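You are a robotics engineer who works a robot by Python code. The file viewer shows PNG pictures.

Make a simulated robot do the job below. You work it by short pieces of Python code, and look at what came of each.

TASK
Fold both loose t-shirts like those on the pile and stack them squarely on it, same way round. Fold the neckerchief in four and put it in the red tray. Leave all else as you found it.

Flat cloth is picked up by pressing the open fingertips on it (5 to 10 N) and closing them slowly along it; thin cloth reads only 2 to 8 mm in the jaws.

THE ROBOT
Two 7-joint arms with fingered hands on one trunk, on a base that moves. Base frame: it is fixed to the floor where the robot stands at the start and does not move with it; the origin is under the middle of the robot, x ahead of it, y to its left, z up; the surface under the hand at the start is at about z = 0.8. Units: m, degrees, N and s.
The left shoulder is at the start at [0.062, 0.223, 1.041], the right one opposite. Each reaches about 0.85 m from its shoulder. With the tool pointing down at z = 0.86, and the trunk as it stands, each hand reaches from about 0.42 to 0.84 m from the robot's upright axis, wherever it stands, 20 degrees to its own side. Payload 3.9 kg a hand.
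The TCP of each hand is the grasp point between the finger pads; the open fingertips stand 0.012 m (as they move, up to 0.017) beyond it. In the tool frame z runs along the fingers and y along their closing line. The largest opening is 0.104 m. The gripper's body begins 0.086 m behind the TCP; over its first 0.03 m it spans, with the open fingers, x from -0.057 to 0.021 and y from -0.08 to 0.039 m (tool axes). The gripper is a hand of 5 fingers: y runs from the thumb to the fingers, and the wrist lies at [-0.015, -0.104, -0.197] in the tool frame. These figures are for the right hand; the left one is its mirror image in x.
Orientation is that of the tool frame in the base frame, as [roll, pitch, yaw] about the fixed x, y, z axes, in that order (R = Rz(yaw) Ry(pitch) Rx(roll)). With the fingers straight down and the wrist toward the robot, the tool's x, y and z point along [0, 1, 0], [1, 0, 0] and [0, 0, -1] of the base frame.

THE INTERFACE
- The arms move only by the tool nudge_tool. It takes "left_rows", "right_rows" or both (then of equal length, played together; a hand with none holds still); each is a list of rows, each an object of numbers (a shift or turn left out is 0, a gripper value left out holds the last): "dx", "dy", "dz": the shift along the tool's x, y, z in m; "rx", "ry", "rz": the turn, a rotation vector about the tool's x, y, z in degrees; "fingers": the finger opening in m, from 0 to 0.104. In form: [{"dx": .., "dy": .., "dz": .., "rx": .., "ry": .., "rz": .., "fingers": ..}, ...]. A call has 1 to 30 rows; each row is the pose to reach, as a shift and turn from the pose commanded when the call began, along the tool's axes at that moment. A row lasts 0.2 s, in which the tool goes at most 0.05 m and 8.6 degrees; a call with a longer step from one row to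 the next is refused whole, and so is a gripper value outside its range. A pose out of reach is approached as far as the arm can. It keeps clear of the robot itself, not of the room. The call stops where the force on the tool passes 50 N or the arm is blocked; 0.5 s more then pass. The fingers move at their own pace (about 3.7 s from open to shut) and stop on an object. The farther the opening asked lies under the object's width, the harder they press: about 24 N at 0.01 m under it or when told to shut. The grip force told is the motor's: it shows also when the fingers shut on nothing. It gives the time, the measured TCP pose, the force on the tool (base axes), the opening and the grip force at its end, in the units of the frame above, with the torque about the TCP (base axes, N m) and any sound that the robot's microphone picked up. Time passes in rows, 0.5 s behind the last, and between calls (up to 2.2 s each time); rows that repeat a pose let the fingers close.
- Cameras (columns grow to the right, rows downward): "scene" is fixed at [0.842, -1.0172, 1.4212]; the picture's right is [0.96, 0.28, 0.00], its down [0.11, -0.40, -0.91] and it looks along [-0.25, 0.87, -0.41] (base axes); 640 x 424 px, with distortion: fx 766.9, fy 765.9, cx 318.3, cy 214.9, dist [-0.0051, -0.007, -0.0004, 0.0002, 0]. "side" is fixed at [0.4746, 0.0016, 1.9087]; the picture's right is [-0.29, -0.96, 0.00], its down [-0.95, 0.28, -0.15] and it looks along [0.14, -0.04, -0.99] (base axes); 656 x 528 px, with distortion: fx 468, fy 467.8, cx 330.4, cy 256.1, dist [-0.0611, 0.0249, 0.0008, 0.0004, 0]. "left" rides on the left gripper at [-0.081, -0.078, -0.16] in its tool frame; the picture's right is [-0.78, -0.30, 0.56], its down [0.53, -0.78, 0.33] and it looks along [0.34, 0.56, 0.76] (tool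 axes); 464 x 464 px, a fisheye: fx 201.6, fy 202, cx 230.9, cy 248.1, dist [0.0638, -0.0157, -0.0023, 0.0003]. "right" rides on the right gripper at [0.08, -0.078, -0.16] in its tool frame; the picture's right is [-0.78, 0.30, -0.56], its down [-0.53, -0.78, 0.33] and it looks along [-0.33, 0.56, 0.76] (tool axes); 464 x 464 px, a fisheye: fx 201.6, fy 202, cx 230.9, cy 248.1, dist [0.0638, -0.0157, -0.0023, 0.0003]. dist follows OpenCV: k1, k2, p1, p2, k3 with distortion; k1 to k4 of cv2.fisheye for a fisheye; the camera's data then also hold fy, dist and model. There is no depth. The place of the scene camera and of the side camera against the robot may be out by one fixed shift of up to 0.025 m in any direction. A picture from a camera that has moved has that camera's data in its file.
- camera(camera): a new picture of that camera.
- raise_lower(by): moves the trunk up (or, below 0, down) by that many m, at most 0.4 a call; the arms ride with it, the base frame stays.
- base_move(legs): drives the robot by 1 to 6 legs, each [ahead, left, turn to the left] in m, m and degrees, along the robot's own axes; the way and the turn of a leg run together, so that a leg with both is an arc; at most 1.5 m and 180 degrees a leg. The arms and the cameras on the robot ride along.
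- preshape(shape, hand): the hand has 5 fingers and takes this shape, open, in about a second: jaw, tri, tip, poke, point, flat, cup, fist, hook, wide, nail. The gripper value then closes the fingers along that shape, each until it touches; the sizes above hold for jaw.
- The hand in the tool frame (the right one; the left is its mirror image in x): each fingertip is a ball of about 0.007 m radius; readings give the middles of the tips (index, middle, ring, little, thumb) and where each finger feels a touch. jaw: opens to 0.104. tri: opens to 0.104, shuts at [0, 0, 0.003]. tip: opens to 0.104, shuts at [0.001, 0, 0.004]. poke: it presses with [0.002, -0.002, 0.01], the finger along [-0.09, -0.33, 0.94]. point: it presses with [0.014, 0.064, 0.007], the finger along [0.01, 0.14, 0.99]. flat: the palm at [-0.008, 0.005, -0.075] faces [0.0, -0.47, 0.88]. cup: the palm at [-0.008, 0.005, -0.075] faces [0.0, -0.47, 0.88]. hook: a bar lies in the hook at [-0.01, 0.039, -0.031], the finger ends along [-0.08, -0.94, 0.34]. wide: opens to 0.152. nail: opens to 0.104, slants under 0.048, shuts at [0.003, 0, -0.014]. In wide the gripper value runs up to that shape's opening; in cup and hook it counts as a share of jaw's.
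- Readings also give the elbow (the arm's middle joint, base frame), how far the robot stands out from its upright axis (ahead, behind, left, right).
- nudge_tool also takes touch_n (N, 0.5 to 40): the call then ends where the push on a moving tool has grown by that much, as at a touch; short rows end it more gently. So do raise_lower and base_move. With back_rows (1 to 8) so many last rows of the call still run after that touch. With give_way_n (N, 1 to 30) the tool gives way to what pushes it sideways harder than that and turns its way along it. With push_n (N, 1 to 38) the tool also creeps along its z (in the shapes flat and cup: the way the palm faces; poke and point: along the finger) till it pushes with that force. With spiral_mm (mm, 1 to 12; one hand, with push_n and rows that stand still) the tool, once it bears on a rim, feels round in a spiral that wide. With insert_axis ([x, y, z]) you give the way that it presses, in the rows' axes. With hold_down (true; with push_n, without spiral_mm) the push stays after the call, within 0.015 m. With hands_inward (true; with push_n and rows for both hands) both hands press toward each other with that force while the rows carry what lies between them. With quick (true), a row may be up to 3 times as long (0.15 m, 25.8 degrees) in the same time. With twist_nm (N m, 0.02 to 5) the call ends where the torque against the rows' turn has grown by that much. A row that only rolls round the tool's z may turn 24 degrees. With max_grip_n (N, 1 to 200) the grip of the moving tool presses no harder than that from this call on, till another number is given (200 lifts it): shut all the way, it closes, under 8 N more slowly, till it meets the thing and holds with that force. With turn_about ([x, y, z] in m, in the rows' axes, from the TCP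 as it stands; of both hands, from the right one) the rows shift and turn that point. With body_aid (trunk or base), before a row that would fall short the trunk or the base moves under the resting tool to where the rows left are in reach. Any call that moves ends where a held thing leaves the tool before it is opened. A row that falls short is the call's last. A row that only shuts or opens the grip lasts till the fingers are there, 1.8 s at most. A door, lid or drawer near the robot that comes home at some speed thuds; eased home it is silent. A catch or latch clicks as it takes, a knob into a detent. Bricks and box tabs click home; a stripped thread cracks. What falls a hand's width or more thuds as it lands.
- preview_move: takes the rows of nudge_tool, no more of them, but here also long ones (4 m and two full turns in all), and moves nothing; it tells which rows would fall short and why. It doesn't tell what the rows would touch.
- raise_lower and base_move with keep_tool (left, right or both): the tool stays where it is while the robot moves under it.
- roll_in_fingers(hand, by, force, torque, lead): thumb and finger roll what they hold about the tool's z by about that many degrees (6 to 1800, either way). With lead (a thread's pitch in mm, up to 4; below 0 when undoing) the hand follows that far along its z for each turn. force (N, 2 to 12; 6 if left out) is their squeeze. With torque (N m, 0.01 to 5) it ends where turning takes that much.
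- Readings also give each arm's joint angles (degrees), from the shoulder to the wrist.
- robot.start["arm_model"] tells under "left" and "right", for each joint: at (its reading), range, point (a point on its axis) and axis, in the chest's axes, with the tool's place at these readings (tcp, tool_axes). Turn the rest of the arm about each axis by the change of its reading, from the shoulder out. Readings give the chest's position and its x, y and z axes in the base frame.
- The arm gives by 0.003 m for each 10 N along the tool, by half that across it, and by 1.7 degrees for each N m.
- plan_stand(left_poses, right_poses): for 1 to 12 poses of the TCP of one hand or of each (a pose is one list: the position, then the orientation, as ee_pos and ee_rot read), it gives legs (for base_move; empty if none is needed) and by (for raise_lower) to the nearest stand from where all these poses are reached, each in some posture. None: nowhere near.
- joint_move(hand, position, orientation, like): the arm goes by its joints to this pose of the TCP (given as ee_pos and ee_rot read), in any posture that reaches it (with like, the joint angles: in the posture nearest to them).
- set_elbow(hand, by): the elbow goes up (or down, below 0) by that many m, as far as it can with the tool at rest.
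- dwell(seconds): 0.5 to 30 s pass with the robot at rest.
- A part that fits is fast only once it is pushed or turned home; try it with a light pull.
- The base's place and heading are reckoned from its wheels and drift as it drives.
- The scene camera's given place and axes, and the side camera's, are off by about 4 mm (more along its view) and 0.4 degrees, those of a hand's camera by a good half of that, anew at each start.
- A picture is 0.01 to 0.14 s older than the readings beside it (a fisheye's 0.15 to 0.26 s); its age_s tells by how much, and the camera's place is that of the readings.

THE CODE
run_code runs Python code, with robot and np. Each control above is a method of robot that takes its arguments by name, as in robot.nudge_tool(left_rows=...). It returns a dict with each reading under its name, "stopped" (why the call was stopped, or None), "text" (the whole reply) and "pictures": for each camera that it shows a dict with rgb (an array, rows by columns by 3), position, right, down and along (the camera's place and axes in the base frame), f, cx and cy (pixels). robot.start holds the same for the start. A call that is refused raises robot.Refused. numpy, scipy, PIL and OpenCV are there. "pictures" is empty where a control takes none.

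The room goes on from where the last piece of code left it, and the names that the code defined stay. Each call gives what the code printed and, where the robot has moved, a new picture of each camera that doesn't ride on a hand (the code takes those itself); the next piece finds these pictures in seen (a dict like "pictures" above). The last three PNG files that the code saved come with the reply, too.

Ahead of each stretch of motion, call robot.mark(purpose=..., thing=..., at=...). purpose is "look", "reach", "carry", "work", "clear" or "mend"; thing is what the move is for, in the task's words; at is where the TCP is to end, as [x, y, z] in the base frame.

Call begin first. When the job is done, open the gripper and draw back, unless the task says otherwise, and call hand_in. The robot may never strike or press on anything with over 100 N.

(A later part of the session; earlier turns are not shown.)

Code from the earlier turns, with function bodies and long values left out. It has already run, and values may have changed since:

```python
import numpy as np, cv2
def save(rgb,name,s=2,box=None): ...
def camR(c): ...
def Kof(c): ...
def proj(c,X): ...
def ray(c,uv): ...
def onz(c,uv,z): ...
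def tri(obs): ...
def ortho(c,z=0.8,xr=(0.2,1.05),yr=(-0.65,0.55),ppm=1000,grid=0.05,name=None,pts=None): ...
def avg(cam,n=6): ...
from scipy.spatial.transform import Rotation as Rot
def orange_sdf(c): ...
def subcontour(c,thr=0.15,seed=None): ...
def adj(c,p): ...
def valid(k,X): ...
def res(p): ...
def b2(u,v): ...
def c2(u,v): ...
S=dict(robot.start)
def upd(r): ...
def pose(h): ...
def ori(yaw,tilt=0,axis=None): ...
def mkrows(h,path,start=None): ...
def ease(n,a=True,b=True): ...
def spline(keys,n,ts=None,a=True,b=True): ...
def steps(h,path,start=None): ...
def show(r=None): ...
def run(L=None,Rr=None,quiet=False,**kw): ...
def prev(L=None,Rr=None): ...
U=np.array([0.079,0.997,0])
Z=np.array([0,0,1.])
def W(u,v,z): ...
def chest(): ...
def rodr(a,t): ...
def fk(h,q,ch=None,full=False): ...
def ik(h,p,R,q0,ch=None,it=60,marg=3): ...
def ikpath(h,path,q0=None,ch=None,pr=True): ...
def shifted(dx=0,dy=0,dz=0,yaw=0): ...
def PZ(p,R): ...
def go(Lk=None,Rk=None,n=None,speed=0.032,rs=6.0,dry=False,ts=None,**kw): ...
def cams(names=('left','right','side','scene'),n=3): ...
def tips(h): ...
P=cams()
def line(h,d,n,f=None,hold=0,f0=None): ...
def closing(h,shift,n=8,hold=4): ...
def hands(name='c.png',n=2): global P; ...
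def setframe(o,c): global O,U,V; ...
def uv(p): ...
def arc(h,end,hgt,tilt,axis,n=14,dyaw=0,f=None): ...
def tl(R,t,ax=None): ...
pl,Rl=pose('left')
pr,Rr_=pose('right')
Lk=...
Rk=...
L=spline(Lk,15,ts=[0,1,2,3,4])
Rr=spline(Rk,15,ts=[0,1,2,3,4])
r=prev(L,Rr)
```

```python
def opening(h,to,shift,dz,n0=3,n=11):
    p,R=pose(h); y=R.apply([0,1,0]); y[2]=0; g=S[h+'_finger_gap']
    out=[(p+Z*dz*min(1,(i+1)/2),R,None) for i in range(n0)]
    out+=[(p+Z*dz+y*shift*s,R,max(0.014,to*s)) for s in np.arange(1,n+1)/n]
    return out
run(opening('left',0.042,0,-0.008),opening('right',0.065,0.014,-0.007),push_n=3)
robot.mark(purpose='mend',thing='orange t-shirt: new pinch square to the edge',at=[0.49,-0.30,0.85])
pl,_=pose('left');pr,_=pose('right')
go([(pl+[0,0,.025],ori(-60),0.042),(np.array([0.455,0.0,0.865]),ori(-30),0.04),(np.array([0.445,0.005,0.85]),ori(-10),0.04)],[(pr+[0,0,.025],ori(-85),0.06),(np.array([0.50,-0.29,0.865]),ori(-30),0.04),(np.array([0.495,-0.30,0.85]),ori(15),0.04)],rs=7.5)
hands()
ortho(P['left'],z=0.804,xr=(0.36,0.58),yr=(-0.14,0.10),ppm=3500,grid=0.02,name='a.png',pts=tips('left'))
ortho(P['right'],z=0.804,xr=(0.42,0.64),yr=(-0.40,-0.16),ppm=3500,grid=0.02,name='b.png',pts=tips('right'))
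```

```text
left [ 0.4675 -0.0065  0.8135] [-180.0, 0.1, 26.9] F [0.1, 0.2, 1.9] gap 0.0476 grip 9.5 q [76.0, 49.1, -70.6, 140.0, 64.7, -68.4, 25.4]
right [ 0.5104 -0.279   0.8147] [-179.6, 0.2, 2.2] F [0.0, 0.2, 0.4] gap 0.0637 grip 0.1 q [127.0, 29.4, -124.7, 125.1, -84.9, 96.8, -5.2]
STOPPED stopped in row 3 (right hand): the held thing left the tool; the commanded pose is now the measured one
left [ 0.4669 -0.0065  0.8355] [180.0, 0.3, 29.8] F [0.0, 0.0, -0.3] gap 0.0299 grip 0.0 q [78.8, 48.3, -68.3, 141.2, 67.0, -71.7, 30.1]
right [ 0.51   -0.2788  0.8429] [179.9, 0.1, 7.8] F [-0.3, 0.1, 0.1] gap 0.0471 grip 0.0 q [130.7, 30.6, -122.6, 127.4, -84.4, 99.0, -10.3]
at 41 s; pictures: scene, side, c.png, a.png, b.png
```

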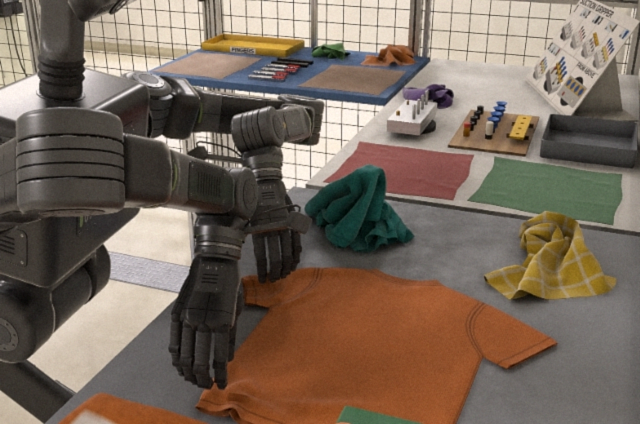

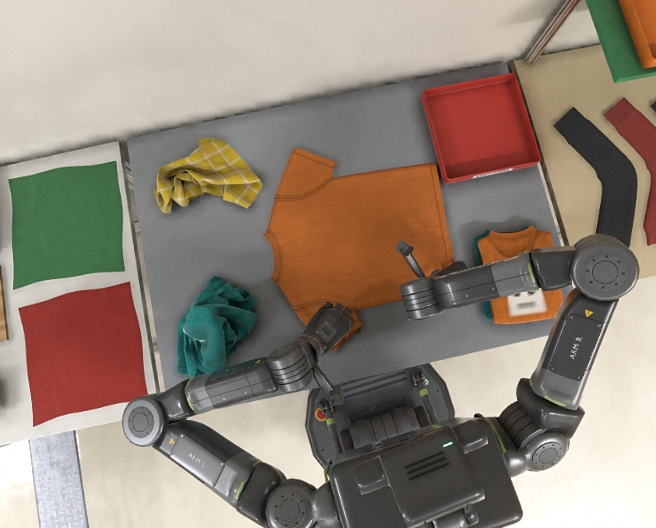

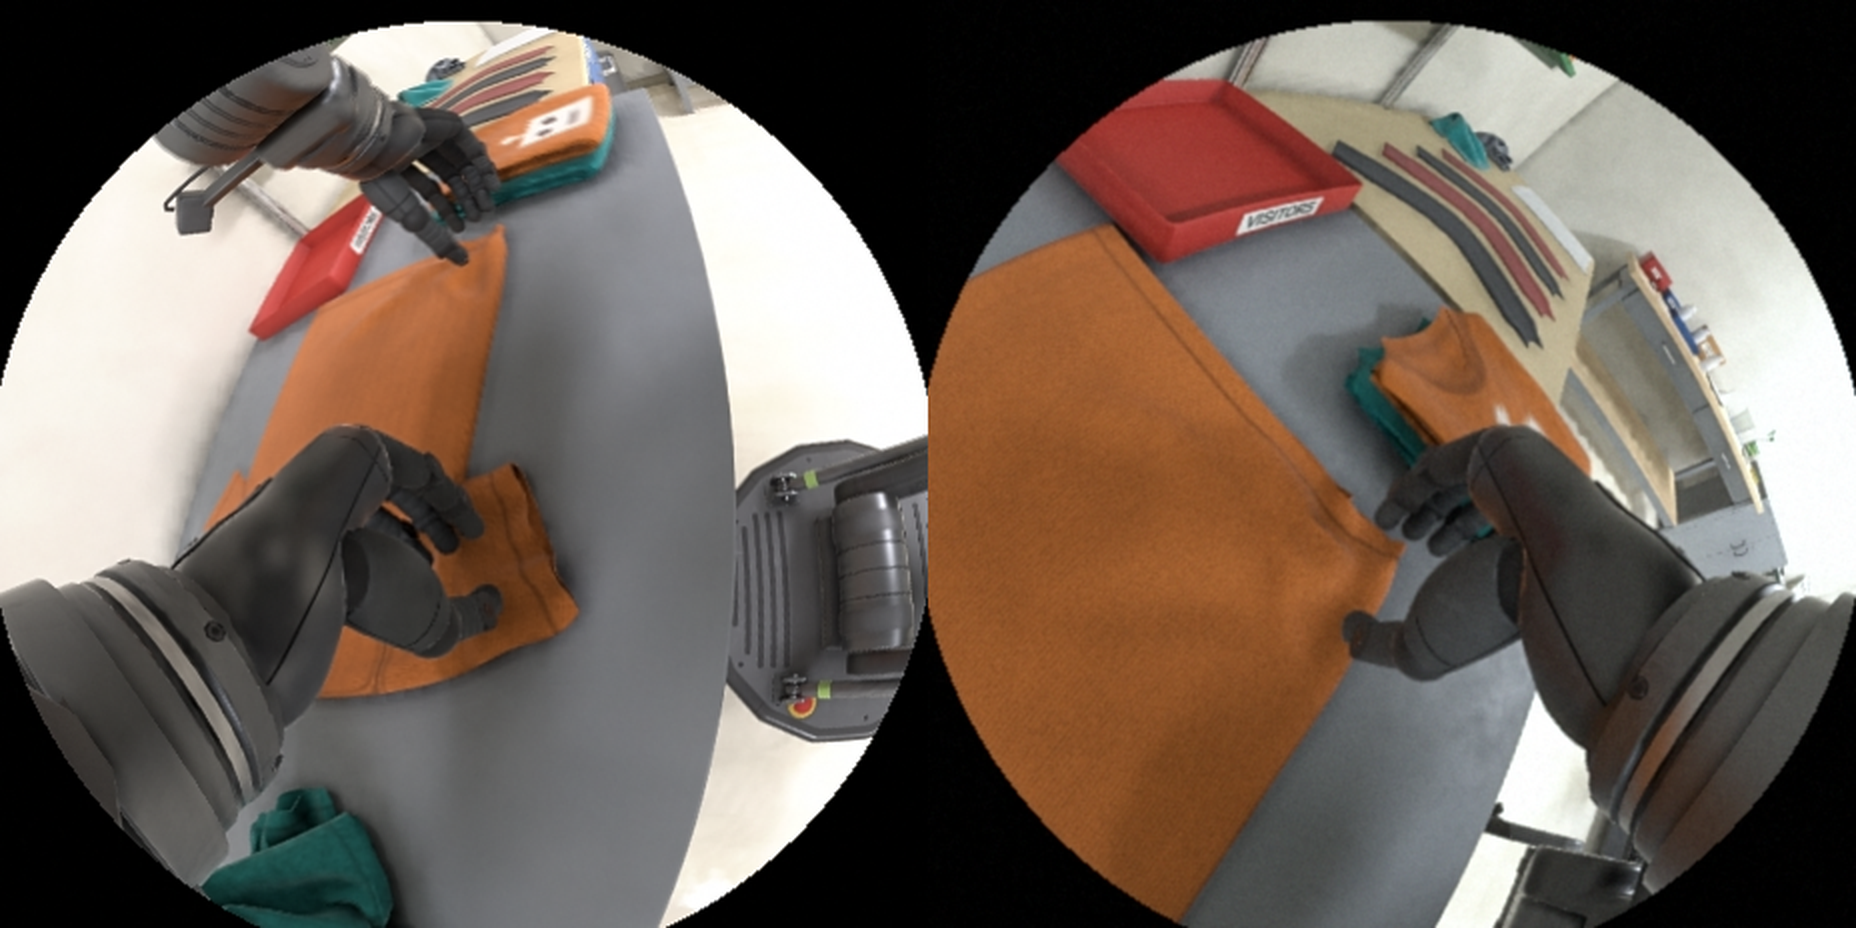

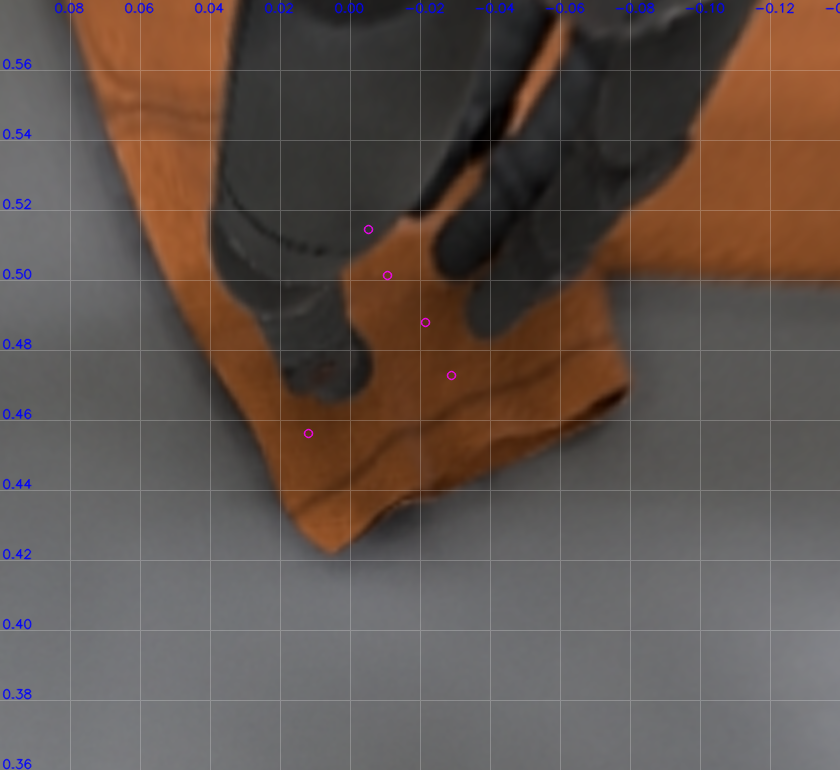

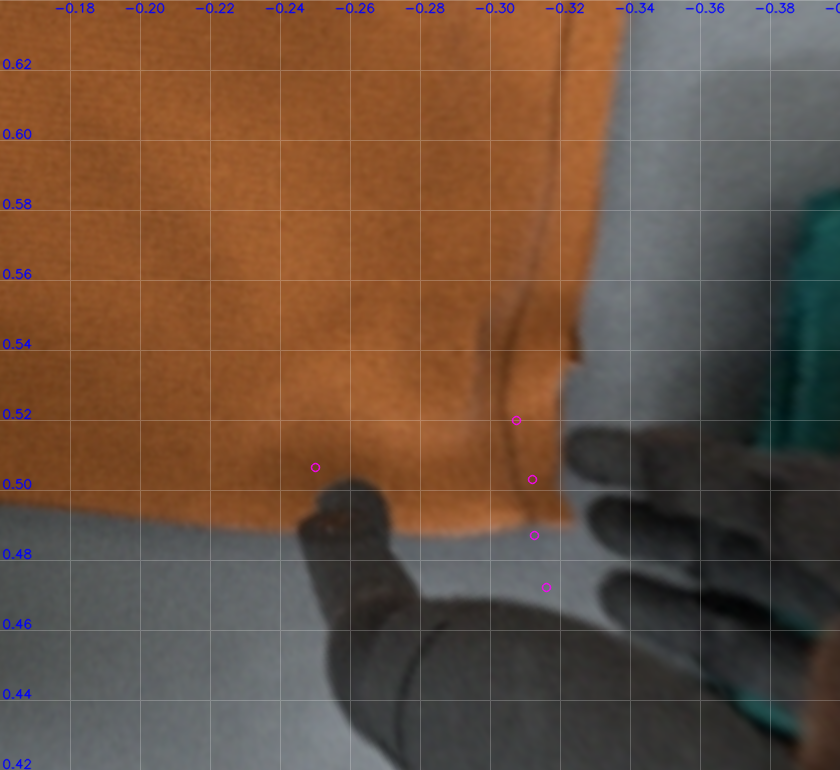

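```python
setframe((0.628,-0.338),(0.679,0.094))
gL=np.array([0.461,-0.015,0]);gR=np.array([0.516,-0.303,0])
print(uv(gL),uv(gR))
for yl,yr in[(-5,12),(-15,5)]:
  L=[(gL+Z*.845,ori(yl),None),(gL+Z*.813,ori(yl),None),(W(.30,-.087,.91),ori(yl,15,U),None),(W(.30,.02,.825),ori(yl,30,U),None)]
  Rr=[(gR+Z*.845,ori(yr),None),(gR+Z*.813,ori(yr),None),(W(.025,-.087,.85),ori(yr,15,U),None),(W(.025,-.06,.825),ori(yr,30,U),None)]
  prev(L,Rr)
```

```text
[ 0.3012 -0.2037] [ 0.0216 -0.1153]
left hand would fall short: row 1, 2 (row 1: joint 4 at its end (1 is at the shoulder); short by 0.012 m and 42.0 degrees; another posture of the arm reaches the last pose; with body_aid the robot looks for a place from which the rows are in reach)
right hand would fall short: row 1, 2 (row 1: joint 4 at its end (1 is at the shoulder); short by 0.011 m and 43.0 degrees; another posture of the arm reaches the last pose; with body_aid the robot looks for a place from which the rows are in reach)
left fingertips at the last pose, as now bent (base frame): [[0.702, -0.05, 0.809], [0.704, -0.033, 0.809], [0.707, -0.017, 0.813], [0.716, -0.002, 0.823], [0.66, -0.04, 0.835]]
right fingertips at the last pose, as now bent (base frame): [[0.592, -0.294, 0.809], [0.597, -0.31, 0.806], [0.6, -0.327, 0.807], [0.61, -0.342, 0.814], [0.547, -0.312, 0.837]]
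left hand would fall short: row 1, 2 (row 1: joint 4 at its end (1 is at the shoulder); short by 0.011 m and 33.0 degrees; another posture of the arm reaches the last pose; with body_aid the robot looks for a place from which the rows are in reach)
right hand would fall short: row 1, 2 (row 1: joint 4 at its end (1 is at the shoulder); short by 0.01 m and 36.0 degrees; another posture of the arm reaches the last pose; with body_aid the robot looks for a place from which the rows are in reach)
left fingertips at the last pose, as now bent (base frame): [[0.7, -0.054, 0.81], [0.704, -0.038, 0.808], [0.71, -0.022, 0.811], [0.722, -0.008, 0.819], [0.661, -0.036, 0.835]]
right fingertips at the last pose, as now bent (base frame): [[0.593, -0.297, 0.808], [0.596, -0.314, 0.806], [0.597, -0.331, 0.808], [0.606, -0.347, 0.816], [0.546, -0.309, 0.837]]
at 41 s; pictures: scene, side
```

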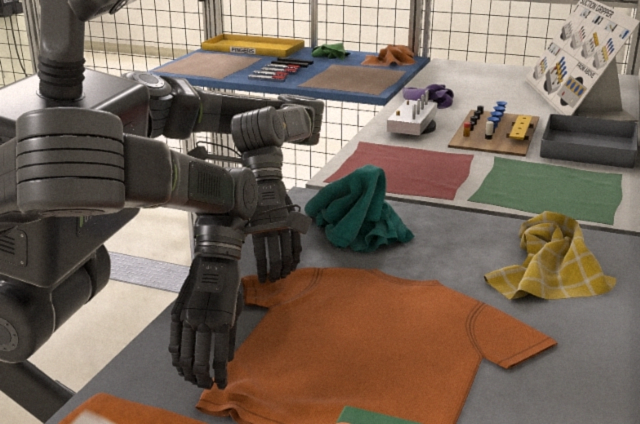

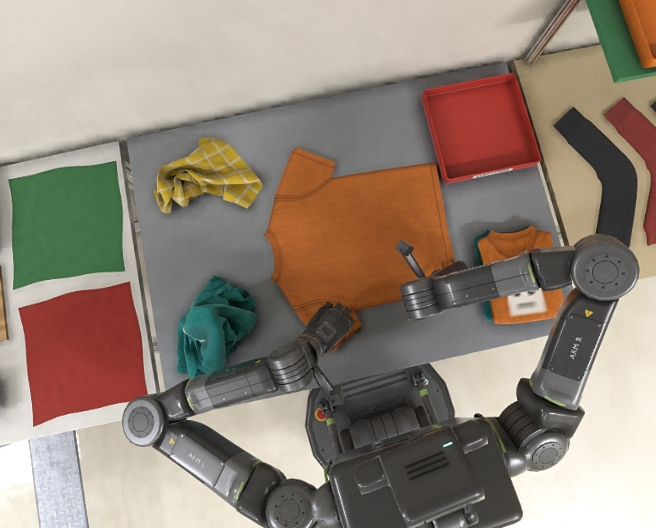

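```python
robot.mark(purpose='reach',thing='orange t-shirt, near sleeve and hem corner',at=[0.461,-0.015,0.813])
r=upd(robot.base_move(legs=[[-0.06,0.0,0]],keep_tool='both')); show(r); print(S['robot x, y, heading'])
yl,yr=-8,12
L=[(gL+Z*.845,ori(yl),None),(gL+Z*.813,ori(yl),None),(W(.30,-.087,.91),ori(yl,15,U),None),(W(.30,.02,.825),ori(yl,30,U),None)]
Rr=[(gR+Z*.845,ori(yr),None),(gR+Z*.813,ori(yr),None),(W(.025,-.087,.85),ori(yr,15,U),None),(W(.025,-.06,.825),ori(yr,30,U),None)]
r=prev(L,Rr)
if 'every row' in r['text']:
    go([(gL+[0,0,.845],ori(-30),0.038),(gL+Z*.828,ori(yl),0.038)],[(gR+[0,0.008,.848],ori(-22),0.04),(gR+Z*.83,ori(yr),0.038)],rs=7.5)
    hands()
    ortho(P['left'],z=0.804,xr=(0.36,0.58),yr=(-0.14,0.10),ppm=3500,grid=0.02,name='a.png',pts=tips('left'))
    ortho(P['right'],z=0.804,xr=(0.42,0.64),yr=(-0.40,-0.16),ppm=3500,grid=0.02,name='b.png',pts=tips('right'))
```

```text
left [ 0.4657 -0.0068  0.8357] [-179.9, 0.3, 29.7] F [-0.4, 0.1, -0.1] gap 0.0398 grip 0.2 q [79.7, 46.2, -67.6, 129.2, 71.2, -69.3, 20.0]
right [ 0.509  -0.279   0.8426] [179.9, 0.2, 7.6] F [-0.5, -0.1, -0.2] gap 0.0403 grip 0.2 q [128.3, 29.0, -122.8, 115.0, -87.5, 98.9, -20.5]
[0.0651, -0.0683, -0.3]
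every row is in reach
left fingertips at the last pose, as now bent (base frame): [[0.703, -0.052, 0.808], [0.705, -0.035, 0.808], [0.71, -0.019, 0.811], [0.719, -0.006, 0.821], [0.658, -0.039, 0.836]]
right fingertips at the last pose, as now bent (base frame): [[0.591, -0.294, 0.81], [0.595, -0.311, 0.808], [0.6, -0.327, 0.807], [0.61, -0.342, 0.814], [0.546, -0.312, 0.836]]
left [ 0.461  -0.0151  0.8282] [-179.8, -0.1, 81.8] F [0.4, 0.0, -0.2] gap 0.039 grip 0.2 q [81.7, 31.1, -75.1, 136.7, 44.2, -104.5, 84.4]
right [ 0.5158 -0.3029  0.8305] [-180.0, -0.1, 102.0] F [0.0, 0.0, -0.3] gap 0.0387 grip 0.1 q [126.7, 67.3, -122.4, 132.0, -121.2, 56.3, -116.9]
at 47 s; pictures: scene, side, c.png, a.png, b.png
```

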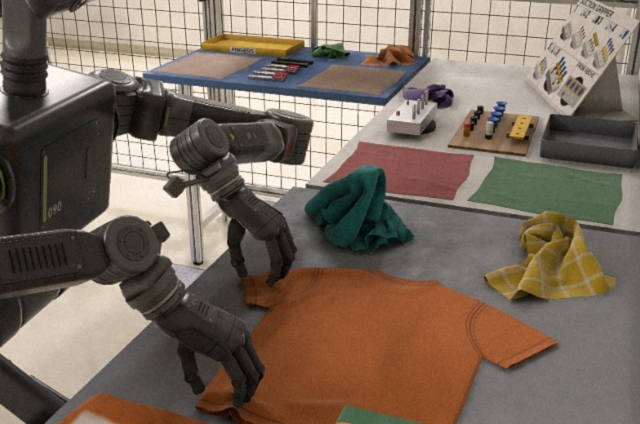

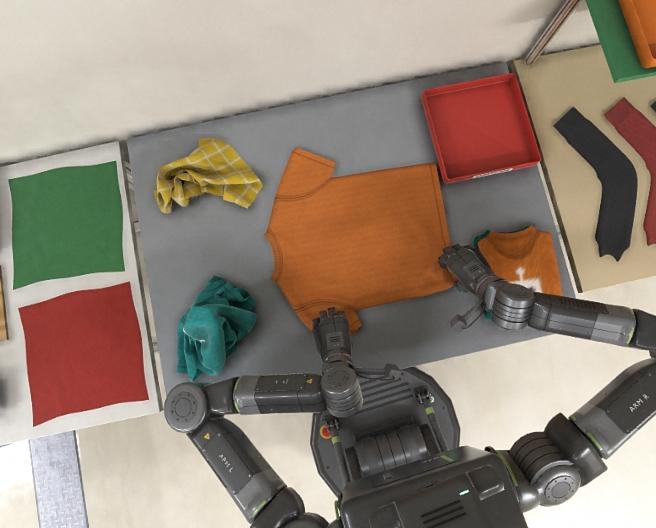

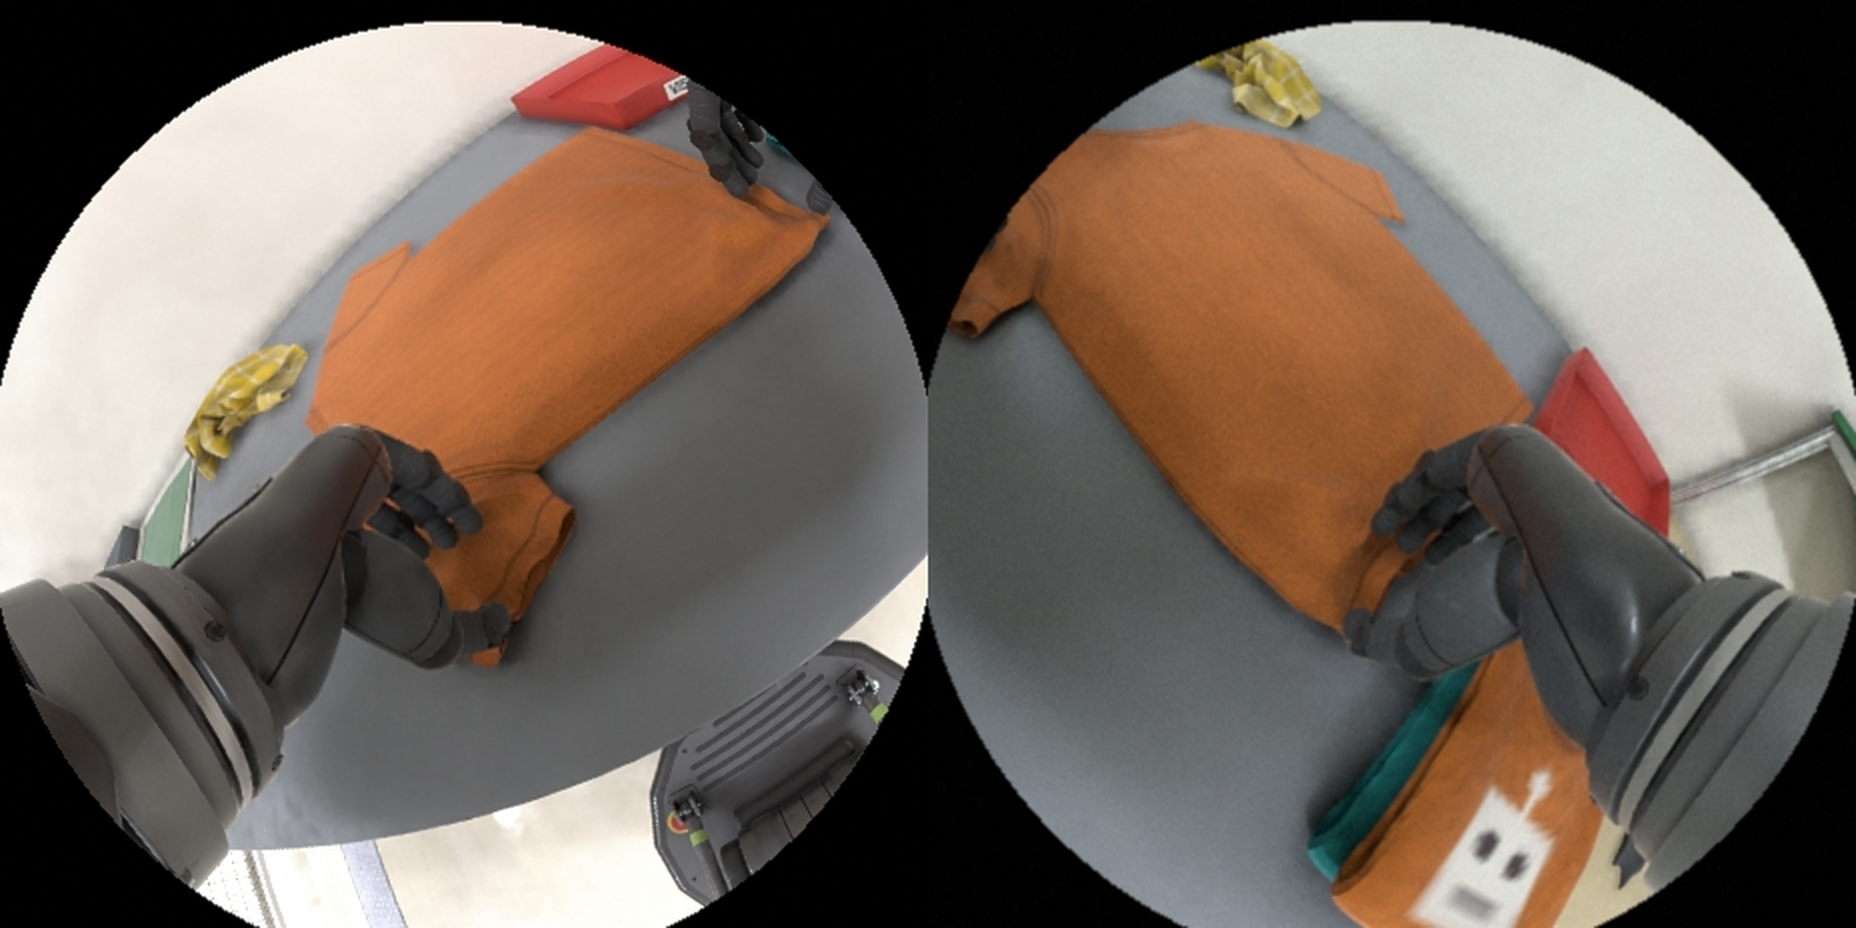

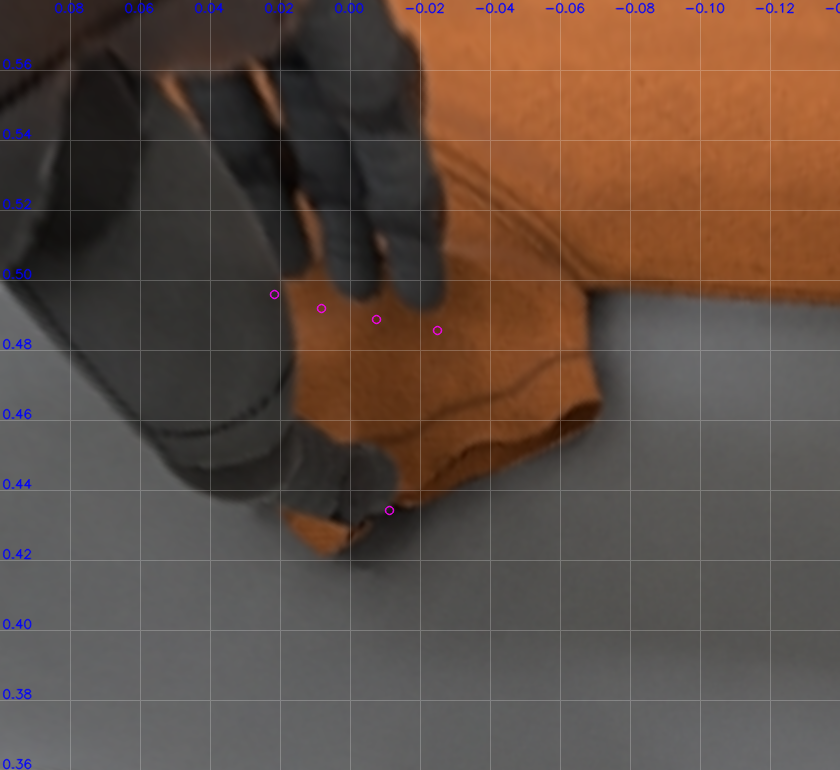

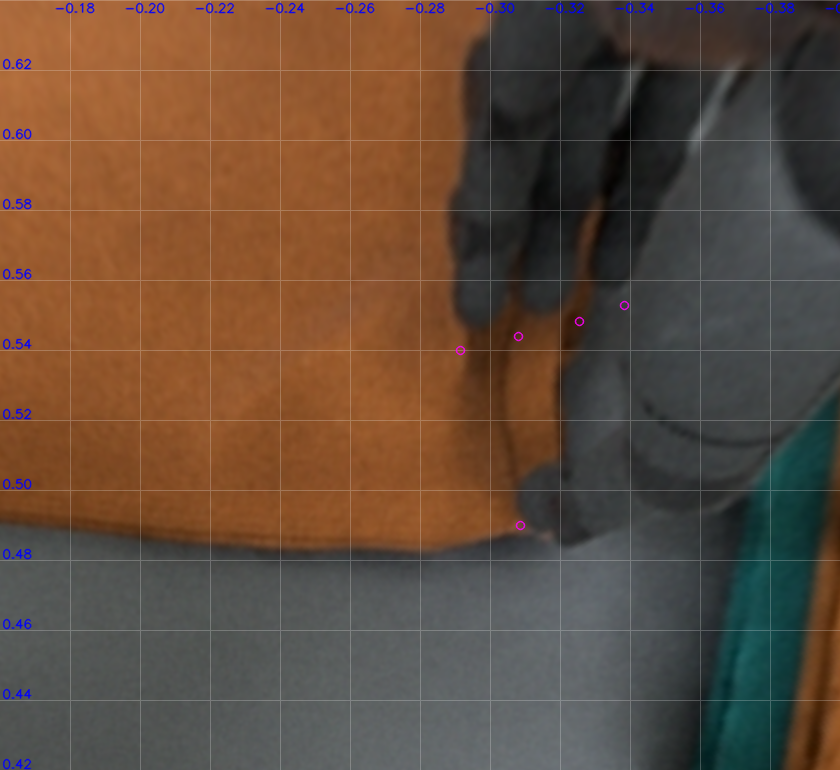

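```python
run(line('left',[-0.004,0,-0.013],2,hold=3),line('right',[-0.006,0,-0.015],2,hold=3),push_n=7)
run(closing('left',0.014),closing('right',0.016),push_n=7,max_grip_n=12)
print(S['left_fingertips'],S['right_fingertips'])
hands()
ortho(P['side'],z=0.804,xr=(0.40,1.0),yr=(-0.40,0.16),ppm=1800,grid=0.05,name='a.png',pts=[pose('left')[0],pose('right')[0]])
save(P['scene']['rgb'],'b.png',5,(150,240,400,424))
```

```text
left [ 0.4578 -0.0157  0.813 ] [179.6, 0.1, 81.9] F [0.9, 1.3, 10.2] gap 0.0374 grip 0.0 q [79.6, 31.5, -77.2, 137.1, 40.3, -103.5, 85.0]
right [ 0.5108 -0.3022  0.8127] [179.5, 0.0, 102.0] F [0.3, -1.3, 9.8] gap 0.039 grip 0.0 q [123.4, 67.6, -123.0, 132.8, -126.5, 55.3, -114.2]
left [ 0.4702 -0.0177  0.8123] [179.7, 0.2, 81.8] F [-0.7, -0.2, 8.0] gap 0.0091 grip 12.4 q [79.7, 31.5, -76.8, 134.6, 40.5, -101.6, 83.0]
right [ 0.5253 -0.2993  0.8119] [179.6, -0.1, 102.1] F [-0.9, 0.5, 8.3] gap 0.0109 grip 12.1 q [122.5, 65.4, -122.3, 129.8, -125.5, 54.2, -114.6]
[[-0.0057, 0.0098, 0.003], [0.011, 0.0086, 0.0033], [0.0268, 0.0082, 0.0], [0.0424, 0.0097, -0.0123], [-0.0003, -0.0056, 0.0007]] [[0.0052, 0.0103, 0.0031], [-0.0119, 0.0104, 0.0027], [-0.0274, 0.0086, 0.0005], [-0.0425, 0.0098, -0.0123], [0.0015, -0.0058, 0.0015]]
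at 51 s; pictures: scene, side, c.png, a.png, b.png
```

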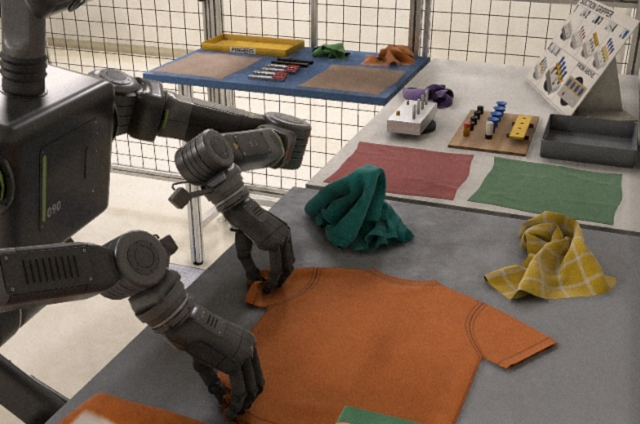

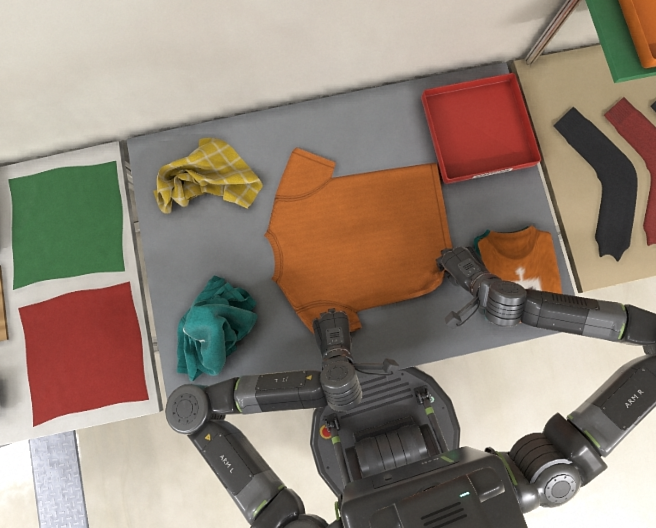

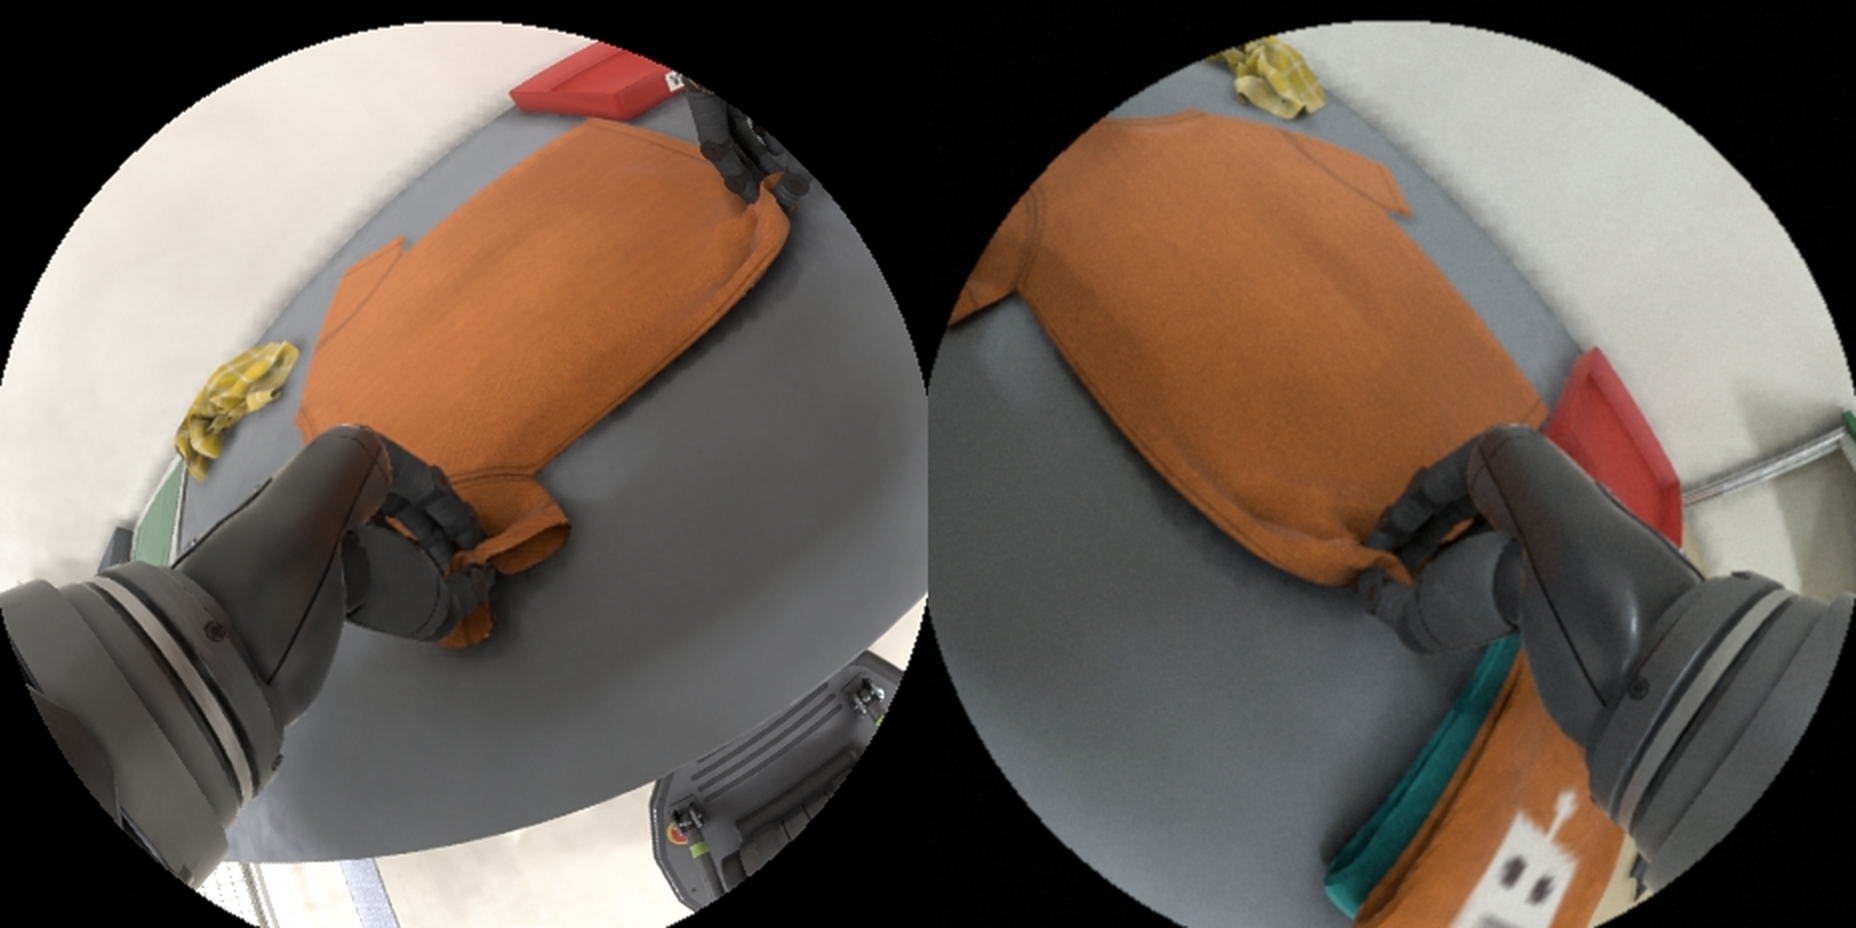

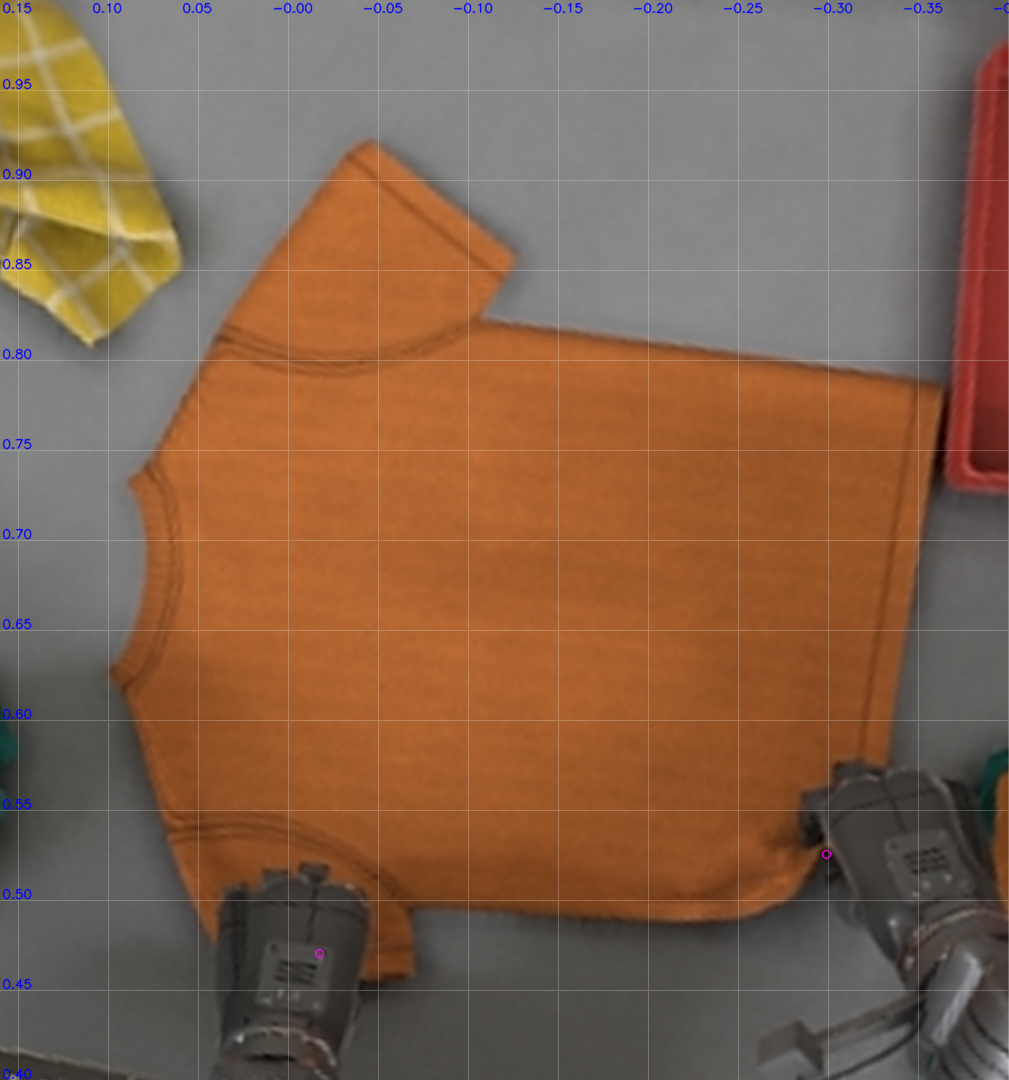

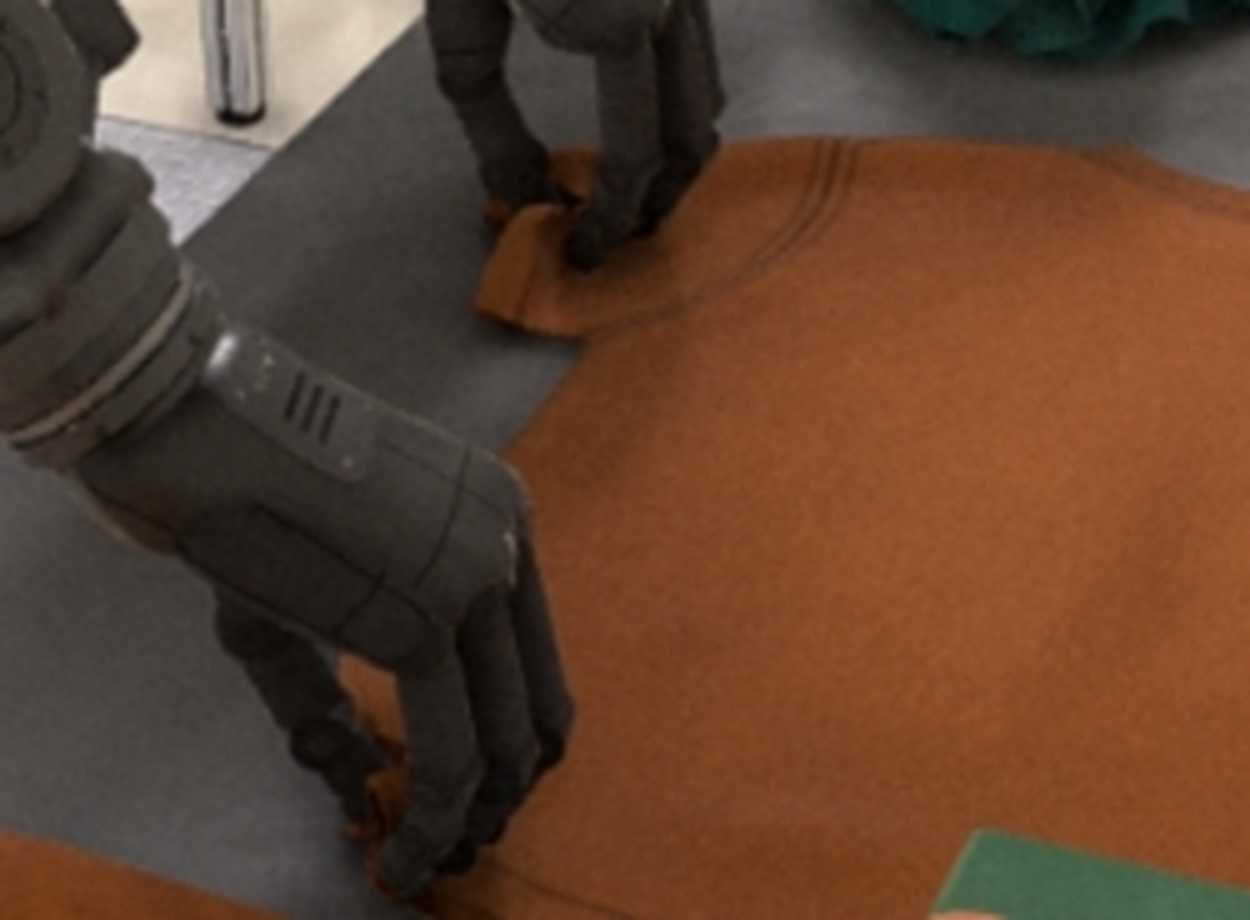

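```python
setframe((0.633,-0.342),(0.679,0.094))
pl,Rl=pose('left');pr,Rr_=pose('right');print(uv(pl),uv(pr))
ul,ur=uv(pl)[0],uv(pr)[0]
Lk=[(pl,Rl,None),(W(ul,-.168,.868),tl(Rl,7),None),(W(ul,-.10,.903),tl(Rl,15),None),(W(ul,-.035,.878),tl(Rl,23),None),(W(ul,-.002,.83),tl(Rl,28),None)]
Rk=[(pr,Rr_,None),(W(ur,-.108,.828),tl(Rr_,8),None),(W(ur-.002,-.09,.842),tl(Rr_,17),None),(W(ur-.004,-.072,.838),tl(Rr_,27),None),(W(ur-.005,-.062,.829),tl(Rr_,35),None)]
L=spline(Lk,15,ts=[0,1,2,3,4]);Rr=spline(Rk,15,ts=[0,1,2,3,4])
r=prev(L,Rr)
def look(xr=(0.40,1.0),yr=(-0.40,0.16),box=(150,180,640,424),z=0.806,ppm=1800):
    hands()
    ortho(P['side'],z=z,xr=xr,yr=yr,ppm=ppm,grid=0.05,name='a.png')
    save(P['scene']['rgb'],'b.png',3,box)
if 'every row' in r['text']:
    robot.mark(purpose='work',thing='orange t-shirt: fold the near side in',at=[float(x) for x in L[-1][0]])
    run(L,Rr); look()
```

```text
[ 0.3054 -0.1959] [ 0.0312 -0.1116]
every row is in reach
left fingertips at the last pose, as now bent (base frame): [[0.67, -0.044, 0.818], [0.672, -0.027, 0.818], [0.674, -0.011, 0.821], [0.684, 0.004, 0.83], [0.658, -0.037, 0.827]]
right fingertips at the last pose, as now bent (base frame): [[0.58, -0.303, 0.818], [0.582, -0.318, 0.815], [0.585, -0.335, 0.815], [0.596, -0.349, 0.822], [0.569, -0.31, 0.827]]
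left [ 0.6638 -0.038   0.8249] [-152.2, 0.9, 82.2] F [0.1, 0.0, 0.1] gap 0.0091 grip 12.2 q [91.8, 10.0, -70.8, 61.2, 68.4, -93.3, 39.8]
right [ 0.5745 -0.3099  0.8249] [-146.6, -10.5, 99.0] F [-0.1, 0.1, 0.3] gap 0.0049 grip 12.2 q [118.7, 47.0, -116.9, 88.3, -69.1, 69.3, -154.2]
at 54 s; pictures: scene, side, c.png, a.png, b.png
```

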